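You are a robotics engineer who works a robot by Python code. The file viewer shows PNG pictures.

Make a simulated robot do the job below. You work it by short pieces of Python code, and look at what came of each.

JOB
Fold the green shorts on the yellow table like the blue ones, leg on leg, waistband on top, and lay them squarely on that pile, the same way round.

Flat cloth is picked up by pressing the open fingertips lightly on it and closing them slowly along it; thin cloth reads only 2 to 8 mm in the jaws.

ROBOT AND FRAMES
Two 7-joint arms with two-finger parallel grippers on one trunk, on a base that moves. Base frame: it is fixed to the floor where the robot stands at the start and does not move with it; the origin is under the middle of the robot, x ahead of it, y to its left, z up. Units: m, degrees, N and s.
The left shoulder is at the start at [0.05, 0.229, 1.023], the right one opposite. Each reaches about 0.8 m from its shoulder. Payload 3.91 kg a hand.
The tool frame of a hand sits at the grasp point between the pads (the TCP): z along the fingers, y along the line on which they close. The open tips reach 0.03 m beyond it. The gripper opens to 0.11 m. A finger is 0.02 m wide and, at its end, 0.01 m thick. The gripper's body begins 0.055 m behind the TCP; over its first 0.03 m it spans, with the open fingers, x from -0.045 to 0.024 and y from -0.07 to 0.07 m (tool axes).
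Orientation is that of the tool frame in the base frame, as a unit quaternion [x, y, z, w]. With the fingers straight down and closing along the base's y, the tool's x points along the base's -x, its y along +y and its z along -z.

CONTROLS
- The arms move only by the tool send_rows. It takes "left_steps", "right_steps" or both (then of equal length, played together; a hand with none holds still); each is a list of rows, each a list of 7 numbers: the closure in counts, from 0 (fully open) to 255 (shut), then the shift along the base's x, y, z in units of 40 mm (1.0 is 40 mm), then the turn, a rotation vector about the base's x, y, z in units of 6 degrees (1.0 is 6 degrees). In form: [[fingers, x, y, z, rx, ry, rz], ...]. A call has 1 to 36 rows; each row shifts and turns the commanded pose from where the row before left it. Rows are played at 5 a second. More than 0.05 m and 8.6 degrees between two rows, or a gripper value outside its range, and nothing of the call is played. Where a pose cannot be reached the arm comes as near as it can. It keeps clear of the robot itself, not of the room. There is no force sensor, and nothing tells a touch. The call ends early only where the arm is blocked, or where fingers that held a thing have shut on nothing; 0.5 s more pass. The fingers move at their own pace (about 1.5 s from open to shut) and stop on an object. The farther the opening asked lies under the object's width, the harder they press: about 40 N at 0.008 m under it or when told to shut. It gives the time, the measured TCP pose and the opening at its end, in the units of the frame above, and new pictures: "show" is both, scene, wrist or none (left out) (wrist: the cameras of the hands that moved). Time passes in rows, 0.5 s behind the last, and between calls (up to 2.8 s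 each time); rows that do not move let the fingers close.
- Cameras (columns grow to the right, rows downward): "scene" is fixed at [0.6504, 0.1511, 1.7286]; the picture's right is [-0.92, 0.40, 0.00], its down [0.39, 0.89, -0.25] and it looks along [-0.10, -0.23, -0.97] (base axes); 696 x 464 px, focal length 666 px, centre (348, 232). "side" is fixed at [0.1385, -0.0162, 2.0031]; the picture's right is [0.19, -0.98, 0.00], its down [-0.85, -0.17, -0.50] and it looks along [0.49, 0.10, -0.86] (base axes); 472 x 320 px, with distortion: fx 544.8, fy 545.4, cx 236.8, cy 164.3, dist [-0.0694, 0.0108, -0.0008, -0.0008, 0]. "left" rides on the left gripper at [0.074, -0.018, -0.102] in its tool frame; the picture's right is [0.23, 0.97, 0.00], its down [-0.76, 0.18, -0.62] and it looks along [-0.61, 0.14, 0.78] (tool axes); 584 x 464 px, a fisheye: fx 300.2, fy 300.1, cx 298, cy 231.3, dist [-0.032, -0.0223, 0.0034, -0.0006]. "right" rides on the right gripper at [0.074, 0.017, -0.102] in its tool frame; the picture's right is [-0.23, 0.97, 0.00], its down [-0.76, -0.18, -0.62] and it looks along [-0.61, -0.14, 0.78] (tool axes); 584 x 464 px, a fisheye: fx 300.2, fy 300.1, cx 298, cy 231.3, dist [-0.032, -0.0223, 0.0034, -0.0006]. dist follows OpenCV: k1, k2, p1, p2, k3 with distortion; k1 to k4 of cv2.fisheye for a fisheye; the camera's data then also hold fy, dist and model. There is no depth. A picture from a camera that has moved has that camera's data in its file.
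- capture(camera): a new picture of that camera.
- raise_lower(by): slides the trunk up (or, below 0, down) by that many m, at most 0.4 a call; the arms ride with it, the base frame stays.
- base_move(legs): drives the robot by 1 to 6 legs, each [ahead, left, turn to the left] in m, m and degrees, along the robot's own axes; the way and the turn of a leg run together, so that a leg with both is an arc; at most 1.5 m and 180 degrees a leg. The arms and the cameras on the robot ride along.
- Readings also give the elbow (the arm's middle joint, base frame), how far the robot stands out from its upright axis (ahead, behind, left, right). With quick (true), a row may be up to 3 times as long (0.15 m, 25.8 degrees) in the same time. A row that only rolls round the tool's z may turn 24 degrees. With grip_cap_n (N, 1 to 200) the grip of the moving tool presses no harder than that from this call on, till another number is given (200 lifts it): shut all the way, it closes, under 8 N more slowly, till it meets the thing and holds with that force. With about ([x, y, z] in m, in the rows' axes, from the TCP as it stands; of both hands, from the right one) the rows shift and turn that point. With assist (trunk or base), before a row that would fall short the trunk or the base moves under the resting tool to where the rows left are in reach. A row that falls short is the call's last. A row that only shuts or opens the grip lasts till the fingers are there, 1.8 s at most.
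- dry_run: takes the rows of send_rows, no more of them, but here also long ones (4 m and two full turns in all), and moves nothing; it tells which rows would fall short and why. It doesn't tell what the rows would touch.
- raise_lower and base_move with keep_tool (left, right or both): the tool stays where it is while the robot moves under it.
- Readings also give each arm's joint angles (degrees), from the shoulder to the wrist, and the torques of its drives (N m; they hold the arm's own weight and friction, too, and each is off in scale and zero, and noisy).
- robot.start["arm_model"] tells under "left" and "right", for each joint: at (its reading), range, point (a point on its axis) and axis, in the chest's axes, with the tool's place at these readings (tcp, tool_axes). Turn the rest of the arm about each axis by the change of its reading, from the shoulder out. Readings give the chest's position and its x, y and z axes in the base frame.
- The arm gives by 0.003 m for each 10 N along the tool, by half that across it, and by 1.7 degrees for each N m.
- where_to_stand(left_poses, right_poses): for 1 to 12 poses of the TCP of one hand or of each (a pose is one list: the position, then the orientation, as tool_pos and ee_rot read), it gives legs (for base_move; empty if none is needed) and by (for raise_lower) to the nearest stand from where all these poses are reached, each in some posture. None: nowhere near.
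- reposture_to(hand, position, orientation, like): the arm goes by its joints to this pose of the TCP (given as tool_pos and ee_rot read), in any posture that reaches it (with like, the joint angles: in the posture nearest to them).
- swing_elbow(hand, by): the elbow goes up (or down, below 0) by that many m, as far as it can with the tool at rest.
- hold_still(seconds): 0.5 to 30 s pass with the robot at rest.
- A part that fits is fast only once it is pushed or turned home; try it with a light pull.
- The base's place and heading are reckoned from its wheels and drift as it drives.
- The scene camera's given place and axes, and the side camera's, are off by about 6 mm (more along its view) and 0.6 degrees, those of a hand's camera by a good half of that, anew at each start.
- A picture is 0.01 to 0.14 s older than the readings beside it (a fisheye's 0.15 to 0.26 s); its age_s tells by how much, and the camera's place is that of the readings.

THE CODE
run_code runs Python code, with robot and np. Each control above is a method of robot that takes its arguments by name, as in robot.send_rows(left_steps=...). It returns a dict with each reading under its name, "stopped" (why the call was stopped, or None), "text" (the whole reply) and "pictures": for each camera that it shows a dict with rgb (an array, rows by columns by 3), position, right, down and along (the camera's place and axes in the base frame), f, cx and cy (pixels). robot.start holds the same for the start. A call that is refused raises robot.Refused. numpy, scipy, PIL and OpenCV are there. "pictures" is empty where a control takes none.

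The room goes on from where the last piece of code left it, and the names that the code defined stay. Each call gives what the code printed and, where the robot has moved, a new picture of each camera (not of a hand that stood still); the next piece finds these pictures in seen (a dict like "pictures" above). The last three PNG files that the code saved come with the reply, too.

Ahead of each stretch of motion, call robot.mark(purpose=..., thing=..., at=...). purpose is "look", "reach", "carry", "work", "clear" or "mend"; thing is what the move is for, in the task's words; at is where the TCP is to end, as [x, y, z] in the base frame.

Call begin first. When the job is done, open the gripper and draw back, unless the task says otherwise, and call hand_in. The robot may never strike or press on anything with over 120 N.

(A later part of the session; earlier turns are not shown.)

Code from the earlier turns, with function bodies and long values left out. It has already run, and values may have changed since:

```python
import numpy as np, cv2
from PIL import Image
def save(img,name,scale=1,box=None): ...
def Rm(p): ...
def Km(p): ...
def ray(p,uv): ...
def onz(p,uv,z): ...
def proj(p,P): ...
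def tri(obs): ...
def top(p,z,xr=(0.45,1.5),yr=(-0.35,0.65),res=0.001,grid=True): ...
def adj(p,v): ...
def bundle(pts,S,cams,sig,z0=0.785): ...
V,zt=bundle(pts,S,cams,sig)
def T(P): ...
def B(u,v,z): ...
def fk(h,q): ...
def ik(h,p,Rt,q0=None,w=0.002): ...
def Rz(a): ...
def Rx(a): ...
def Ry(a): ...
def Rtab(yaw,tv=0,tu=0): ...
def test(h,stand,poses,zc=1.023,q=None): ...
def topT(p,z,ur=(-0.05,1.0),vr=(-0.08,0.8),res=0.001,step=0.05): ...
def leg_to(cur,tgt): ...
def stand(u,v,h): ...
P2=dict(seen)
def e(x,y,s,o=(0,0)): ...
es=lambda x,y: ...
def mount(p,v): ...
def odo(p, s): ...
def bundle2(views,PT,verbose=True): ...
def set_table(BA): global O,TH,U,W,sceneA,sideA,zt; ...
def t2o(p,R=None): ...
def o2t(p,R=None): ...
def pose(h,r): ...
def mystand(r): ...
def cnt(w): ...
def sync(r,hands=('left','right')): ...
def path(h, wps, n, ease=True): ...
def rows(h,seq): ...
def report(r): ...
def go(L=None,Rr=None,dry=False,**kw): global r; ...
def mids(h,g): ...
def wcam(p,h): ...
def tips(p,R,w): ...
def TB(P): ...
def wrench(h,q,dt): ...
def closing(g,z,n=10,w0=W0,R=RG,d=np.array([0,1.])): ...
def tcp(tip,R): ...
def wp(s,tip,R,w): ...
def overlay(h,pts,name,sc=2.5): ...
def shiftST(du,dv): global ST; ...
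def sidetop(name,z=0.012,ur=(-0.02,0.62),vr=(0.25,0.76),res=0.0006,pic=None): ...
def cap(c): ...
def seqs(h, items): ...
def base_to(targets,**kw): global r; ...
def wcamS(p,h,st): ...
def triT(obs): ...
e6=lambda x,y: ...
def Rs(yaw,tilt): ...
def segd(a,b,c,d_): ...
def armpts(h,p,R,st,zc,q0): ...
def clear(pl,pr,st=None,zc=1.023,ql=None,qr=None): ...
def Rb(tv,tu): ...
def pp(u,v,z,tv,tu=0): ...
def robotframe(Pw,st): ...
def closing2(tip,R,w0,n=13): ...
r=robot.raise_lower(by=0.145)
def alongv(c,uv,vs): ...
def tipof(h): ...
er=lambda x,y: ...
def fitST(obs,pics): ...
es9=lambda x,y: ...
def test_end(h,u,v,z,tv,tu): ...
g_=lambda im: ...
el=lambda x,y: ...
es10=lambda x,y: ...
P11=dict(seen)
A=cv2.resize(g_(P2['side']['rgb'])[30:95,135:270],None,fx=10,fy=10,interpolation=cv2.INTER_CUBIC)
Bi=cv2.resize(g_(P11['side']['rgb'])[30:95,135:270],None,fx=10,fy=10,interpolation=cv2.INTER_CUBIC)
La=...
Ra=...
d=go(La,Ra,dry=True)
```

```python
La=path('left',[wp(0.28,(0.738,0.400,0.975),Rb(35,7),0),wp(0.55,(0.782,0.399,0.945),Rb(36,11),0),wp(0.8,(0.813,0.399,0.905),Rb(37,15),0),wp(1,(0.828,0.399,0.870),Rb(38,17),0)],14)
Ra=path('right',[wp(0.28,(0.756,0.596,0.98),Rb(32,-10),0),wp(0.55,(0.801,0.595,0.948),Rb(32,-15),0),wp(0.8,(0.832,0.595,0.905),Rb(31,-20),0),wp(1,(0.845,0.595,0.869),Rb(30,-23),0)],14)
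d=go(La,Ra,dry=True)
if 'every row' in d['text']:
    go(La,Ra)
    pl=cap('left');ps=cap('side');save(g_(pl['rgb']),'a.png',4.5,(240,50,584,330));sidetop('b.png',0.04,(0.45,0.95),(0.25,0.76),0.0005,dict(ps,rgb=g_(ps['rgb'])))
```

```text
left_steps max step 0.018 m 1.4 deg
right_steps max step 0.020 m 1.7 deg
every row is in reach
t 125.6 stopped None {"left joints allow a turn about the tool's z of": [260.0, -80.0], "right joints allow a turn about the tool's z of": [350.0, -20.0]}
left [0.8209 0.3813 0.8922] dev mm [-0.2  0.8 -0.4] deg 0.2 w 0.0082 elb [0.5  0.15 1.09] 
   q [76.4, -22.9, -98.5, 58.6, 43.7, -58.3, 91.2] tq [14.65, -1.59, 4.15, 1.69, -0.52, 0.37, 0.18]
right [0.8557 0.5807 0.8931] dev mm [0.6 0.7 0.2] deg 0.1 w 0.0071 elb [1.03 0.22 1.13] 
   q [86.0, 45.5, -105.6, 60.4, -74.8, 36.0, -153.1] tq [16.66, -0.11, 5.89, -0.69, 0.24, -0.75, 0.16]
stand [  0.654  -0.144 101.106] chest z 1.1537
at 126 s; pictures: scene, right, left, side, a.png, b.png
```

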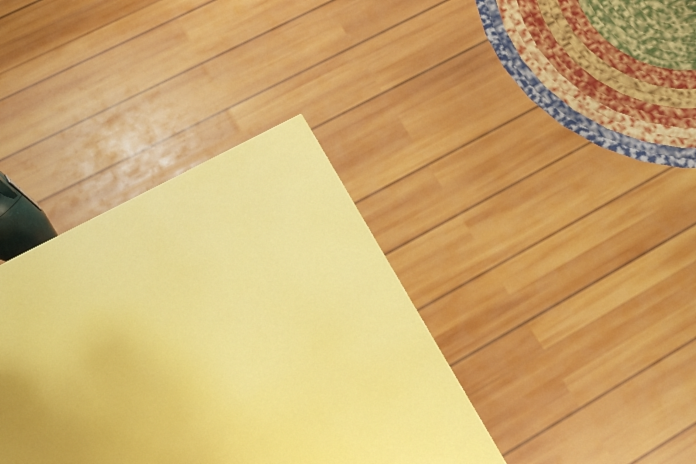

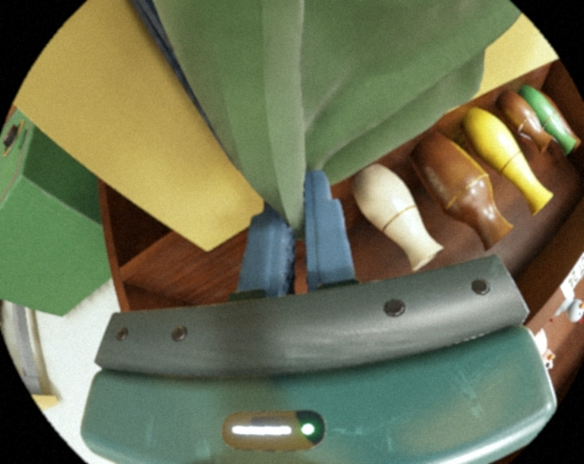

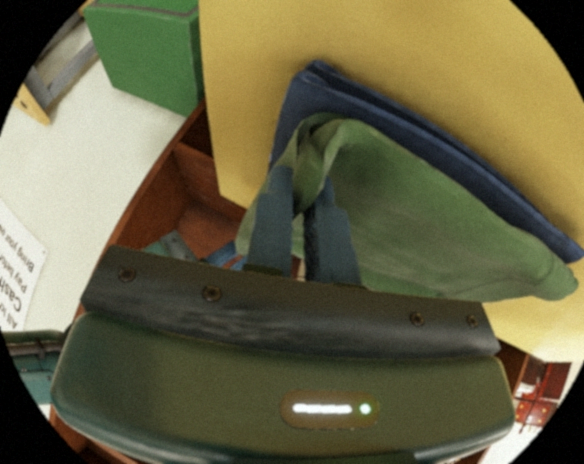

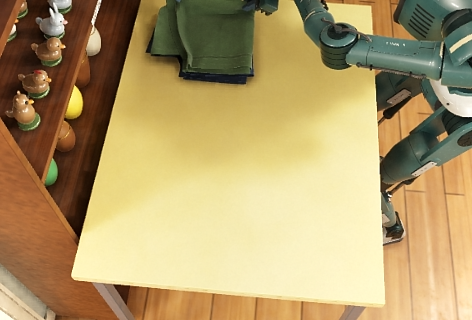

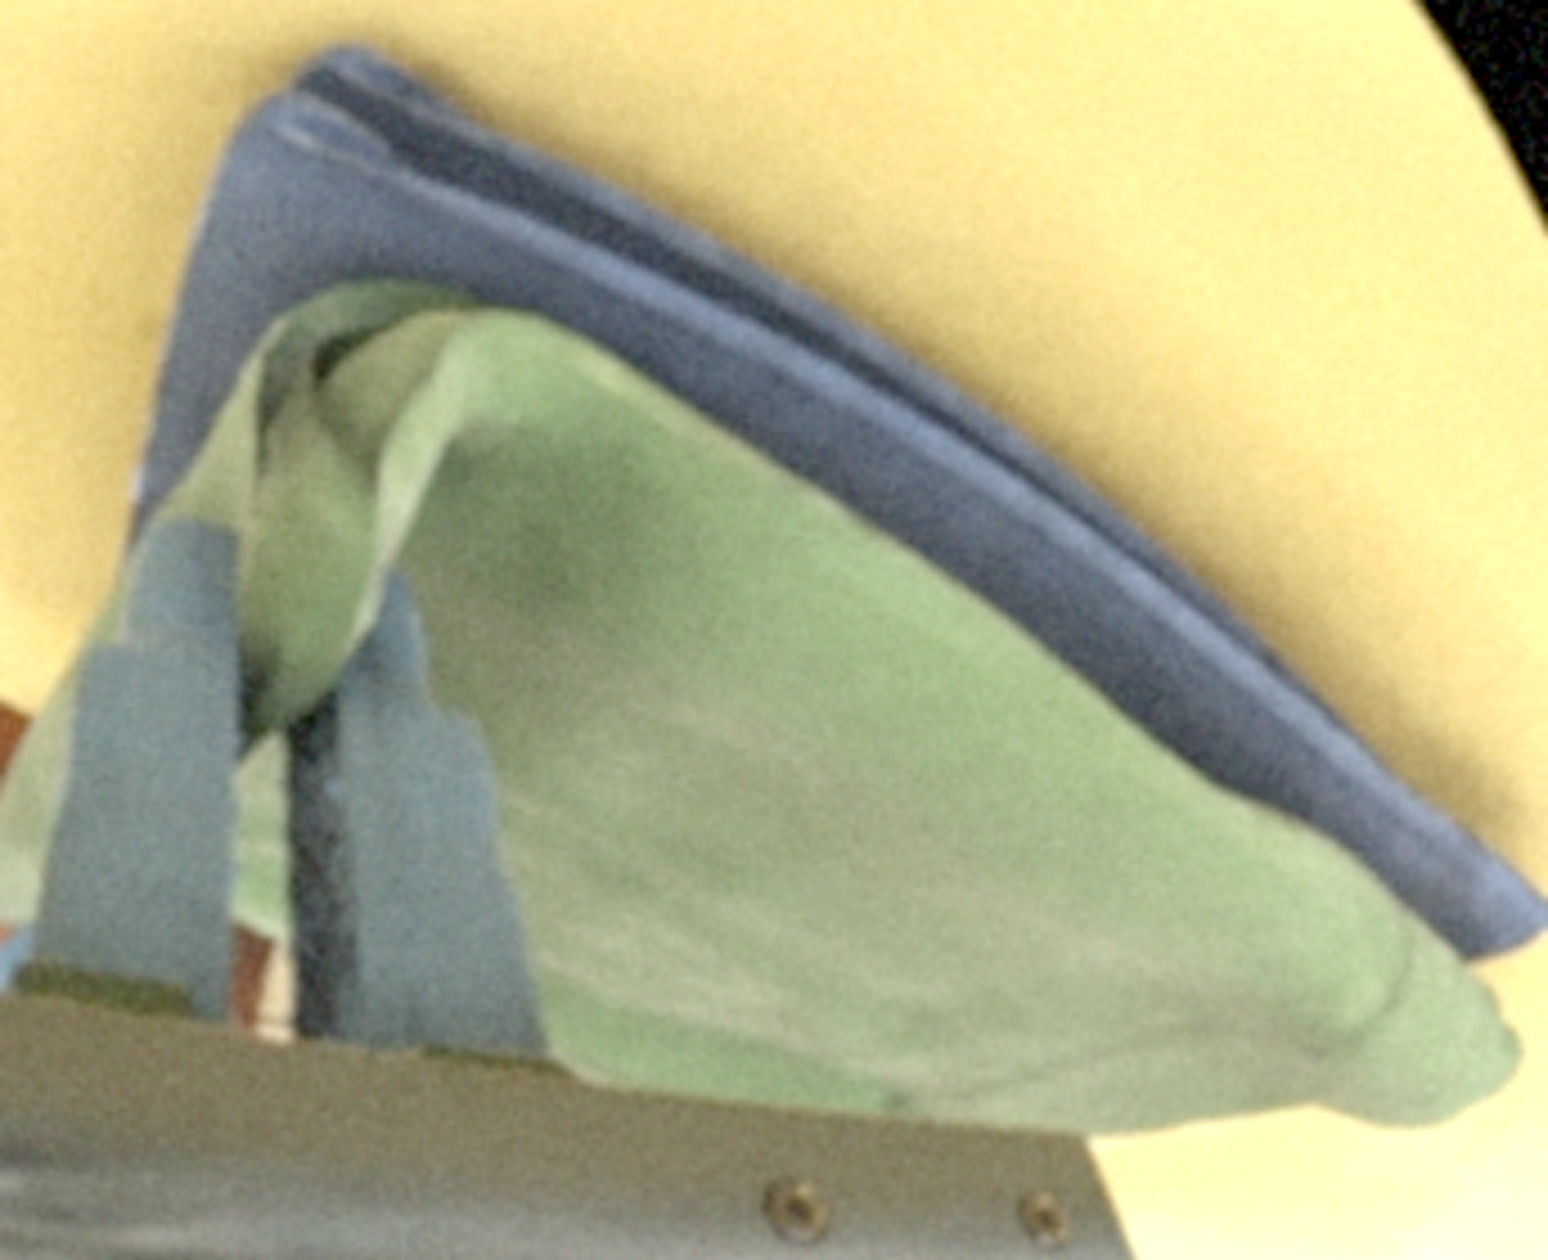

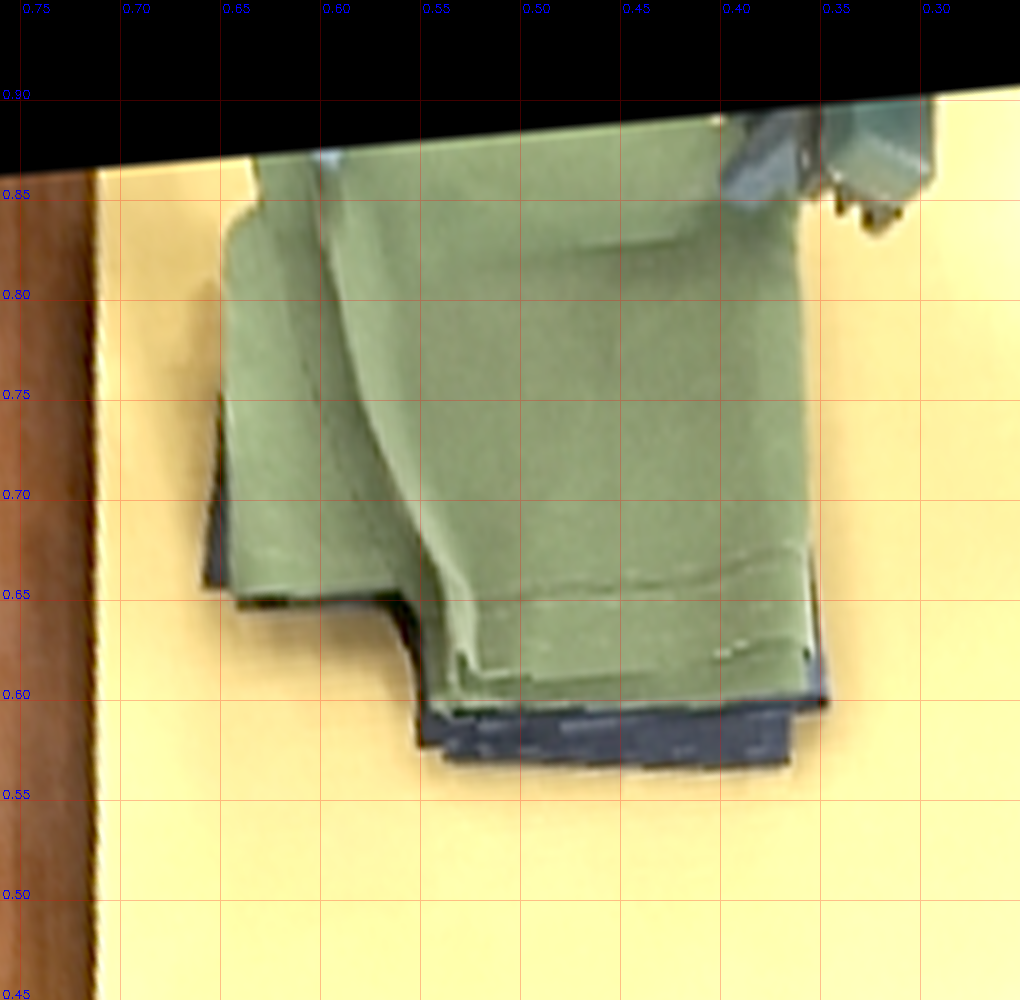

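```python
La=seqs('left',[(4,[wp(1,(0.832,0.398,0.872),Rb(38,19),0.034)],False),(5,[wp(1,(0.862,0.392,0.888),Rb(38,29),0.034)],False),
  (11,[wp(0.4,(0.852,0.36,0.95),Rb(38,28),0.05),wp(1,(0.73,0.29,1.02),Rb(27,8),0.08)],True)])
Ra=seqs('right',[(4,[wp(1,(0.853,0.595,0.870),Rb(30,-23),0.034)],False),(5,[wp(1,(0.895,0.594,0.879),Rb(30,-23),0.034)],False),
  (11,[wp(0.4,(0.915,0.575,0.925),Rb(29,-22),0.05),wp(1,(0.935,0.47,0.985),Rb(22,-14),0.08)],True)])
d=go(La,Ra,dry=True)
for i in(3,8,13,19):clear(La[i],Ra[i],zc=r['chest position'][2])
if 'every row' in d['text']:
    robot.mark(purpose='clear',thing='green shorts',at=t2o(Ra[-1][0]).tolist())
    go(La,Ra)
    ps=cap('side');sidetop('b.png',0.04,(0.45,0.95),(0.25,0.76),0.0005,dict(ps,rgb=g_(ps['rgb'])))
```

```text
left_steps max step 0.028 m 4.2 deg
right_steps max step 0.022 m 2.0 deg
every row is in reach
gap 0.075 body cam err 0.005 0.000 elbow 62 59
gap 0.090 body fore err 0.005 0.000 elbow 63 58
gap 0.111 body fore err 0.000 0.000 elbow 76 66
gap 0.167 body cam err 0.000 0.000 elbow 96 92
t 130.2 stopped None {"left joints allow a turn about the tool's z of": [260.0, -100.0], "right joints allow a turn about the tool's z of": [310.0, -20.0]}
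left [0.7262 0.2768 1.0471] dev mm [-0.1  0.4  0.6] deg 0.2 w 0.0799 elb [0.4  0.17 1.18] 
   q [93.9, -4.9, -82.6, 96.1, 67.5, -88.6, 90.9] tq [14.33, 0.88, 4.73, -0.82, -0.53, 0.03, 0.11]
right [0.9419 0.4594 1.0126] dev mm [0.1 0.7 0.6] deg 0.4 w 0.0802 elb [1.13 0.12 1.19] 
   q [108.5, 70.6, -108.4, 92.3, -84.8, 62.9, -144.8] tq [11.46, -3.82, 7.11, -0.67, 0.17, -0.56, 0.0]
stand [  0.654  -0.144 101.106] chest z 1.1547
at 130 s; pictures: scene, right, left, side, b.png
```

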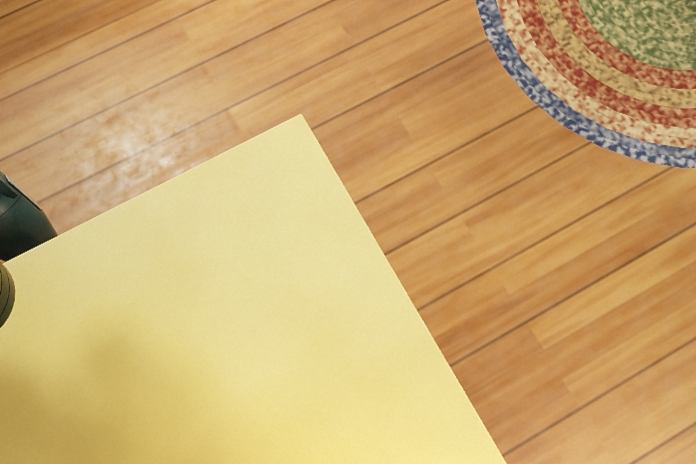

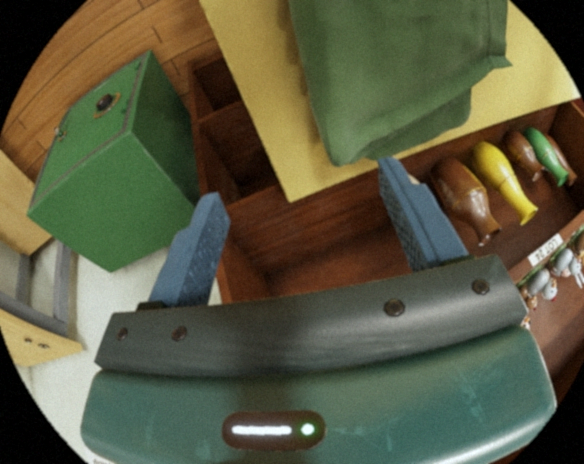

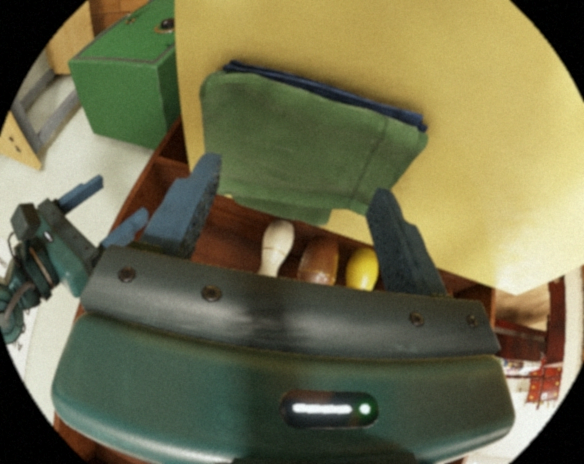

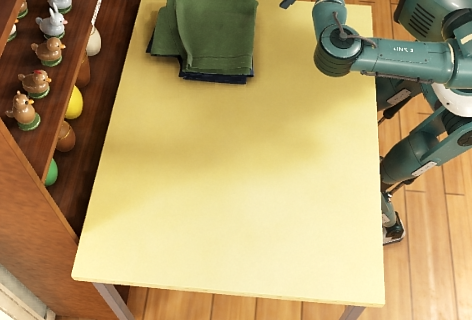

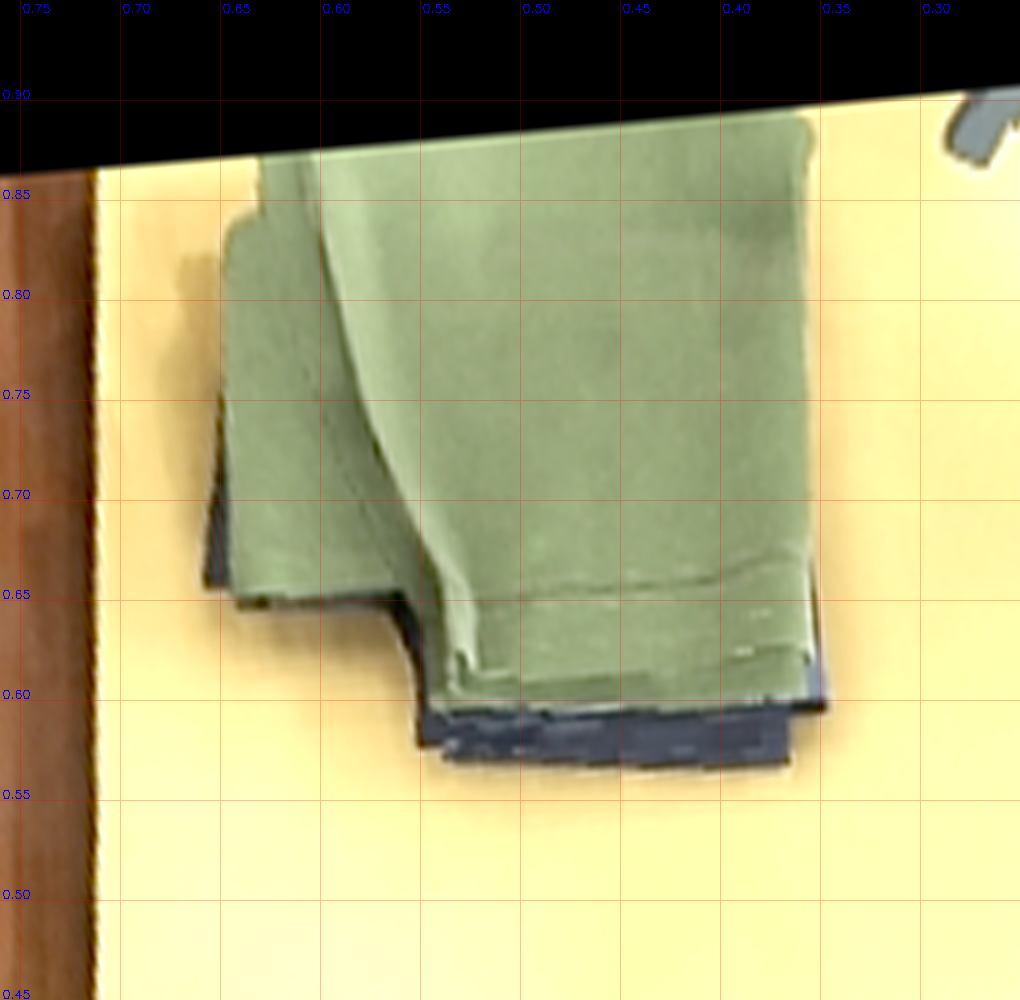

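```python
P12=dict(seen)
save(g_(P12['left']['rgb']),'a.png',5.5,(180,40,450,250));save(g_(P12['right']['rgb']),'b.png',5.5,(260,0,540,200))
cl=wcam(P12['left'],'left');cr=wcam(P12['right'],'right');print(T(cl['position']),T(cr['position']))
Image.fromarray(np.hstack([topT(dict(cl,rgb=g_(cl['rgb'])),zt+0.05,(0.53,0.98),(0.3,0.76),0.0006),topT(dict(cr,rgb=g_(cr['rgb'])),zt+0.05,(0.53,0.98),(0.3,0.76),0.0006)])).save('c.png')
```

```text
[[0.7349 0.1653 1.1062]] [[0.9382 0.3508 1.0786]]
at 130 s; pictures: a.png, b.png, c.png
```

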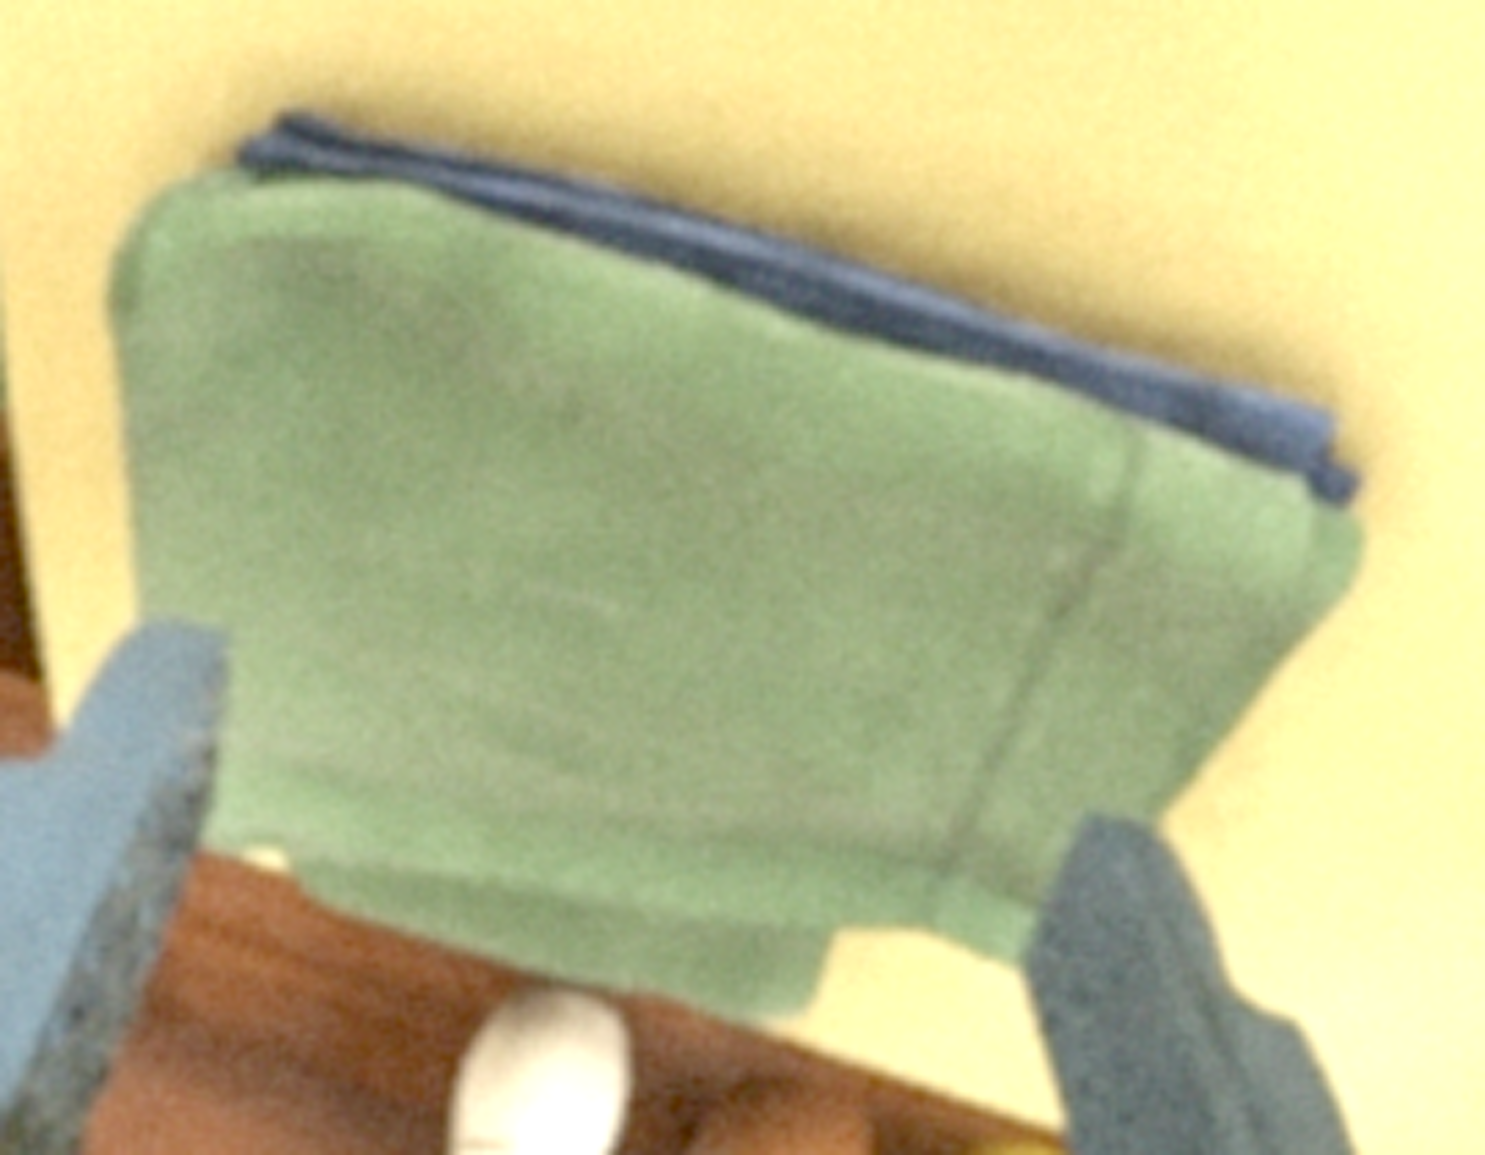

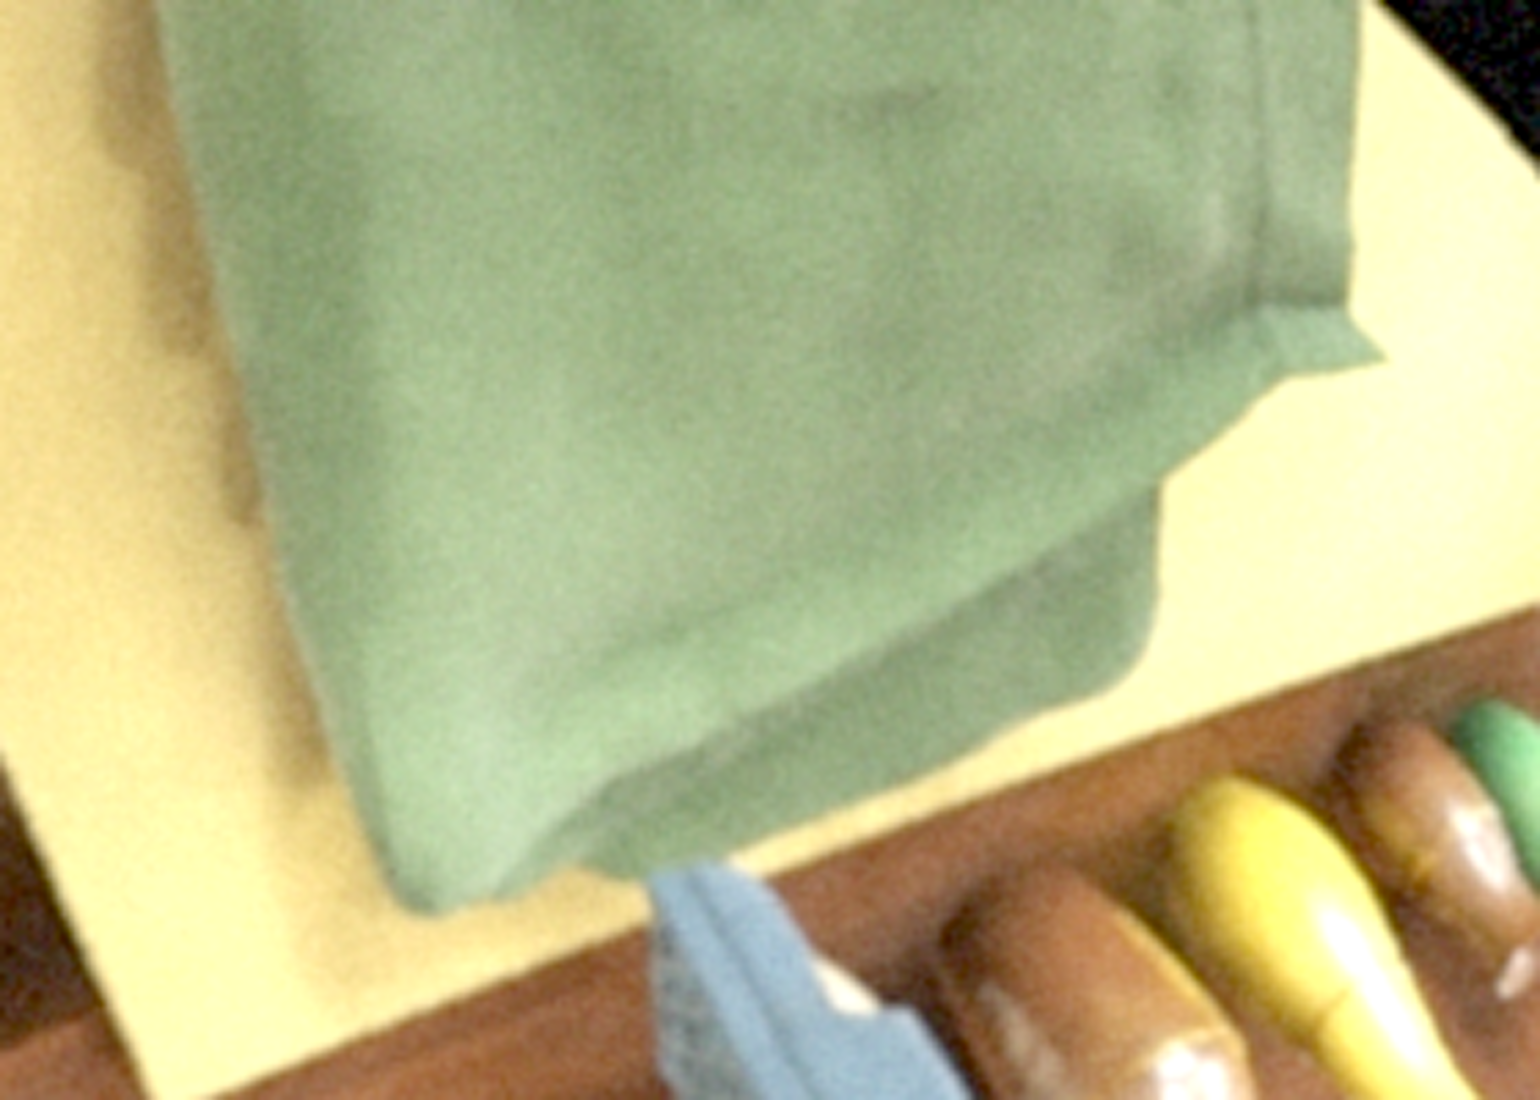

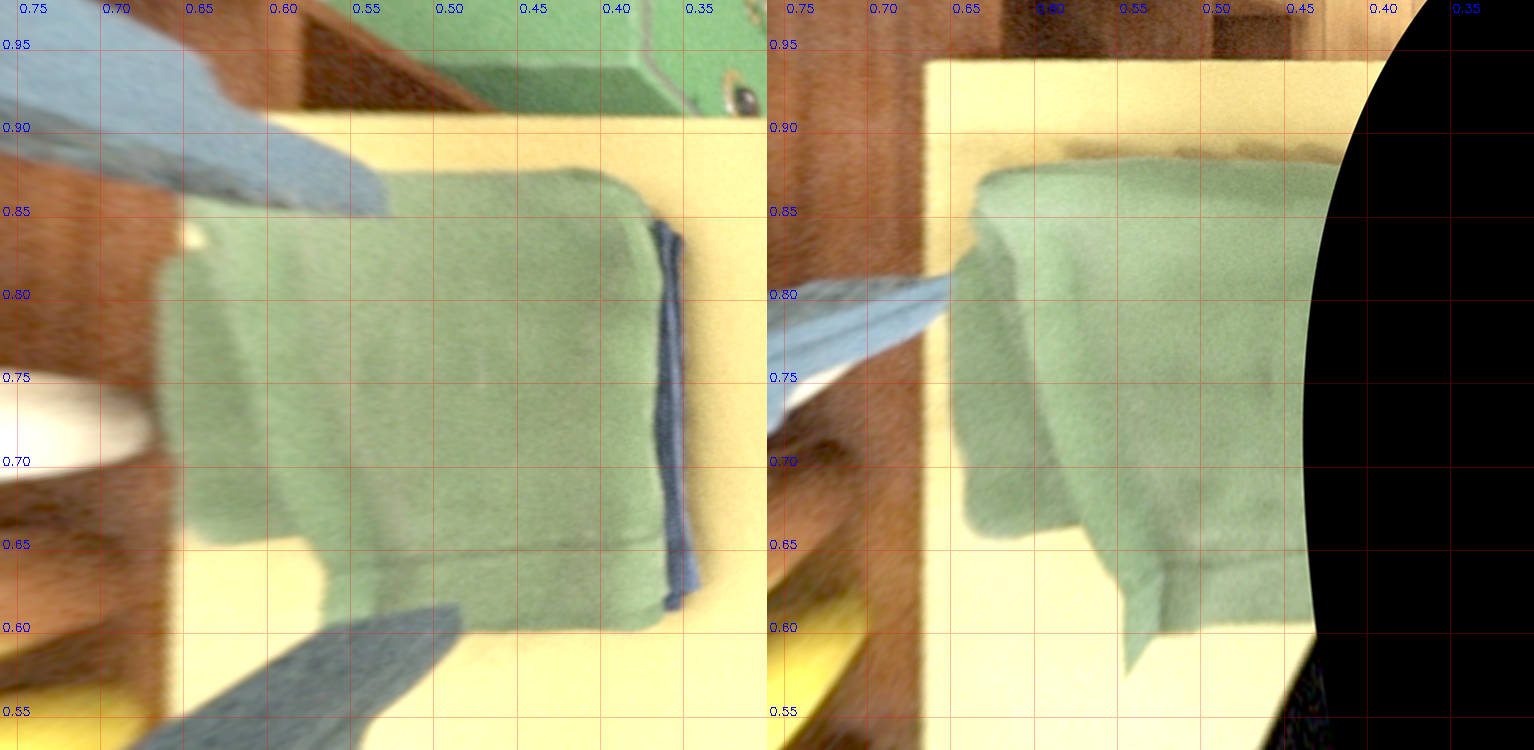

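```python
save(g_(P12['side']['rgb']),'a.png',14,(140,20,230,90))
el=lambda x,y:e(x,y,5.5,(180,40));er=lambda x,y:e(x,y,5.5,(260,0))
print('lip root at seam',triT([(cl,el(957,855)),(cr,er(1252,305))]))
print('lip top at seam',triT([(cl,el(928,925)),(cr,er(1285,378))]))
print('hem corner',triT([(cl,el(803,1008)),(cr,er(1135,668))]))
print('notch',triT([(cl,el(285,850)),(cr,er(565,862))]))
for z in(0.84,0.85,0.86,0.87):print(z,'lip tip',T(onz(cr,er(1388,358),z)),'root',T(onz(cr,er(1345,308),z)),'fold',T(onz(cr,er(420,912),z)))
```

```text
lip root at seam (array([0.6404, 0.5218, 0.847 ]), [0.0003, 0.0003])
lip top at seam (array([0.6419, 0.5339, 0.8627]), [0.0012, 0.0012])
hem corner (array([0.6505, 0.6463, 0.8384]), [0.0002, 0.0002])
notch (array([0.8327, 0.6416, 0.8414]), [0.0017, 0.0017])
0.84 lip tip [[0.5639 0.5499 0.84  ]] root [[0.5903 0.5308 0.84  ]] fold [[0.8704 0.6386 0.84  ]]
0.85 lip tip [[0.5796 0.5415 0.85  ]] root [[0.6049 0.5232 0.85  ]] fold [[0.8733 0.6266 0.85  ]]
0.86 lip tip [[0.5953 0.5332 0.86  ]] root [[0.6194 0.5157 0.86  ]] fold [[0.8761 0.6145 0.86  ]]
0.87 lip tip [[0.6109 0.5248 0.87  ]] root [[0.634  0.5082 0.87  ]] fold [[0.879  0.6024 0.87  ]]
at 130 s; pictures: a.png
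```

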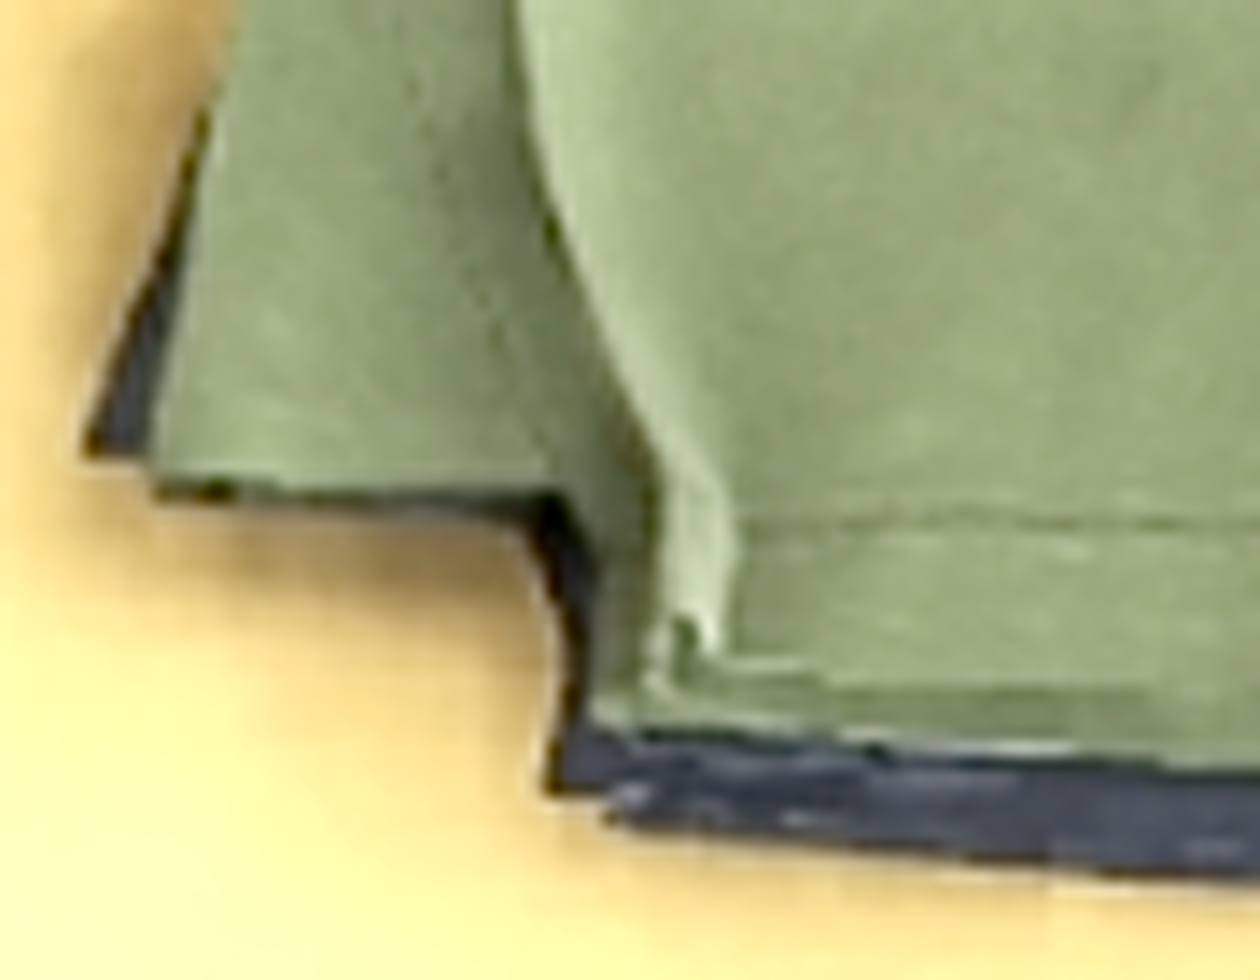

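```python
Ra=seqs('right',[(14,[wp(0.55,(0.74,0.475,0.945),Rs(12,28),0.065),wp(0.85,(0.668,0.49,0.885),Rs(15,31),0.06),wp(1,(0.66,0.508,0.862),Rs(15,32),0.06)],True),
   (6,[wp(0.5,(0.656,0.536,0.852),Rs(15,32),0.06),wp(1,(0.653,0.557,0.847),Rs(15,33),0.06)],False),
   (13,[wp(0.25,(0.654,0.558,0.89),Rs(15,33),0.06),wp(0.55,(0.68,0.49,0.965),Rs(12,30),0.08),wp(1,(0.76,0.31,1.02),Rs(6,25),0.11)],True)])
La=path('left',[wp(1,(0.50,0.20,1.03),Rs(-8,22),0.11)],12);La+=[La[-1]]*(len(Ra)-len(La))
d=go(La,Ra,dry=True)
for i in(3,6,9,13,19,32):clear(La[i],Ra[i],zc=r['chest position'][2])
if 'every row' in d['text']:
    robot.mark(purpose='work',thing='green shorts',at=t2o(Ra[19][0]).tolist())
    go(La[:20],Ra[:20])
    robot.mark(purpose='clear',thing='green shorts',at=t2o(Ra[-1][0]).tolist())
    go(None,Ra[20:])
    ps=cap('side');sidetop('a.png',0.04,(0.45,0.95),(0.25,0.76),0.0005,dict(ps,rgb=g_(ps['rgb'])))
```

```text
left_steps max step 0.025 m 1.3 deg
right_steps max step 0.038 m 3.0 deg
every row is in reach
gap 0.152 body wrist err 0.000 0.000 elbow 110 98
gap 0.143 body wrist err 0.000 0.000 elbow 122 97
gap 0.161 body wrist err 0.000 0.000 elbow 130 90
gap 0.201 body wrist err 0.000 0.000 elbow 133 80
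gap 0.229 body fore err 0.000 0.000 elbow 133 64
gap 0.128 body body err 0.000 0.000 elbow 133 130
t 134.9 stopped None {"left joints allow a turn about the tool's z of": [240.0, -100.0], "right joints allow a turn about the tool's z of": [330.0, -50.0]}
left [0.4986 0.1894 1.0578] dev mm [ 0.2  0.5 -0. ] deg 0.3 w 0.1102 elb [0.2  0.08 1.18] 
   q [94.1, 38.1, -75.7, 133.4, 82.6, -94.5, 75.0] tq [12.32, 1.0, 3.84, -1.69, -0.39, -0.04, 0.1]
right [0.6578 0.5413 0.8726] dev mm [0.6 0.1 0.4] deg 0.3 w 0.0602 elb [0.9  0.26 1.14] 
   q [88.5, 20.4, -112.7, 64.6, -109.9, 45.6, -124.7] tq [18.39, 0.42, 5.18, -0.29, -0.22, -0.42, 0.12]
stand [  0.654  -0.144 101.106] chest z 1.1545
t 138.0 stopped None {"right joints allow a turn about the tool's z of": [270.0, -70.0]}
left [0.4986 0.1895 1.0576] dev mm [ 0.1  0.7 -0.2] deg 0.3 w 0.1102 elb [0.2  0.08 1.18] 
   q [94.1, 38.2, -75.7, 133.4, 82.6, -94.5, 75.0] tq [12.76, 0.71, 3.82, -1.54, -0.4, -0.1, 0.13]
right [0.7619 0.2971 1.0478] dev mm [ 0.6 -0.3  0.6] deg 0.3 w 0.1098 elb [1.07 0.17 1.25] 
   q [120.1, 53.4, -108.6, 130.9, -98.0, 79.2, -96.9] tq [10.2, -2.86, 5.79, -1.55, -0.17, -0.16, 0.03]
stand [  0.654  -0.144 101.206] chest z 1.1543
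at 138 s; pictures: scene, right, left, side, a.png
```

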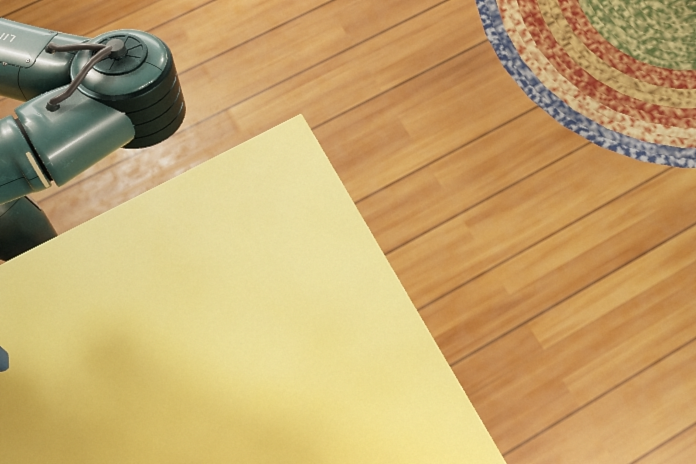

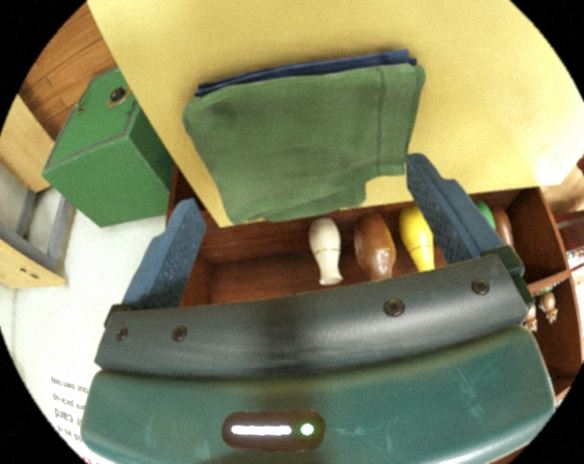

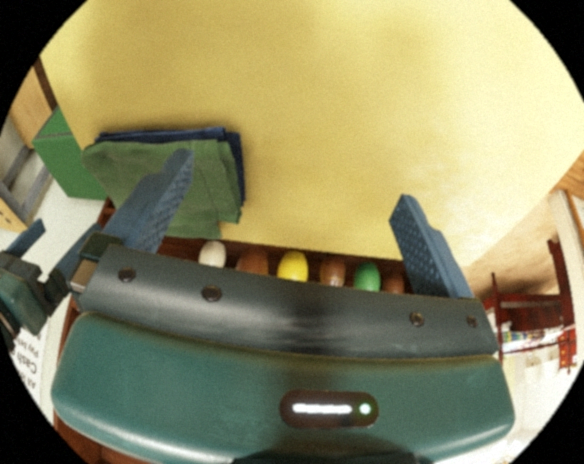

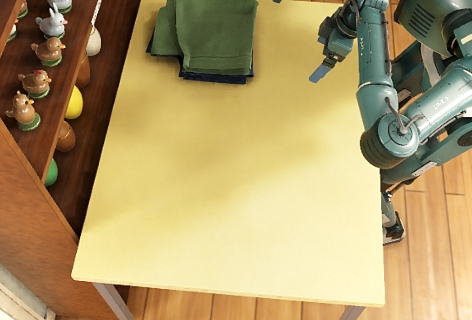

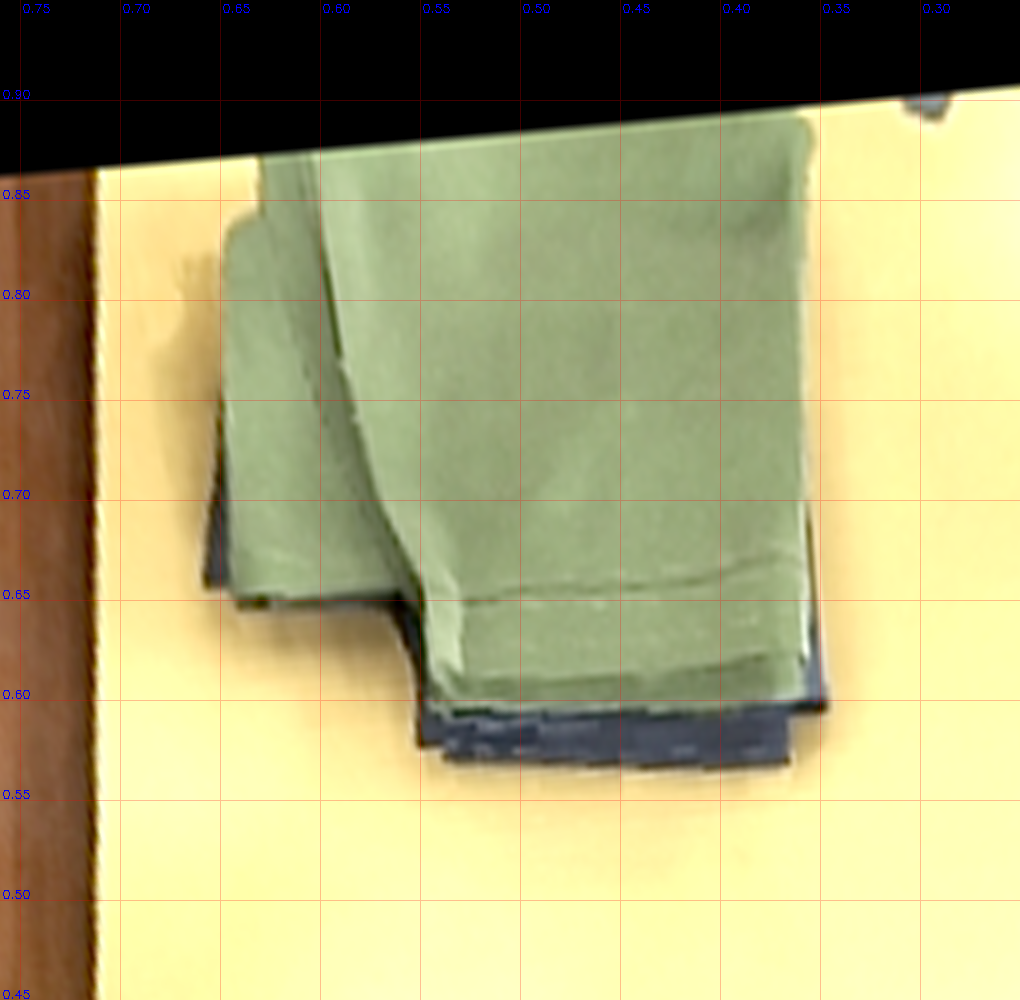

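```python
pr=cap('right');pl=cap('left');ps=cap('side')
save(g_(pr['rgb']),'a.png',5,(170,30,450,240));save(g_(pl['rgb']),'b.png',7,(70,110,270,250))
Image.fromarray(cv2.resize(np.hstack([P2['side']['rgb'][:220,:280],ps['rgb'][:220,:280]]),None,fx=2.8,fy=2.8,interpolation=cv2.INTER_CUBIC)).save('c.png')
```

```text
at 138 s; pictures: a.png, b.png, c.png
```

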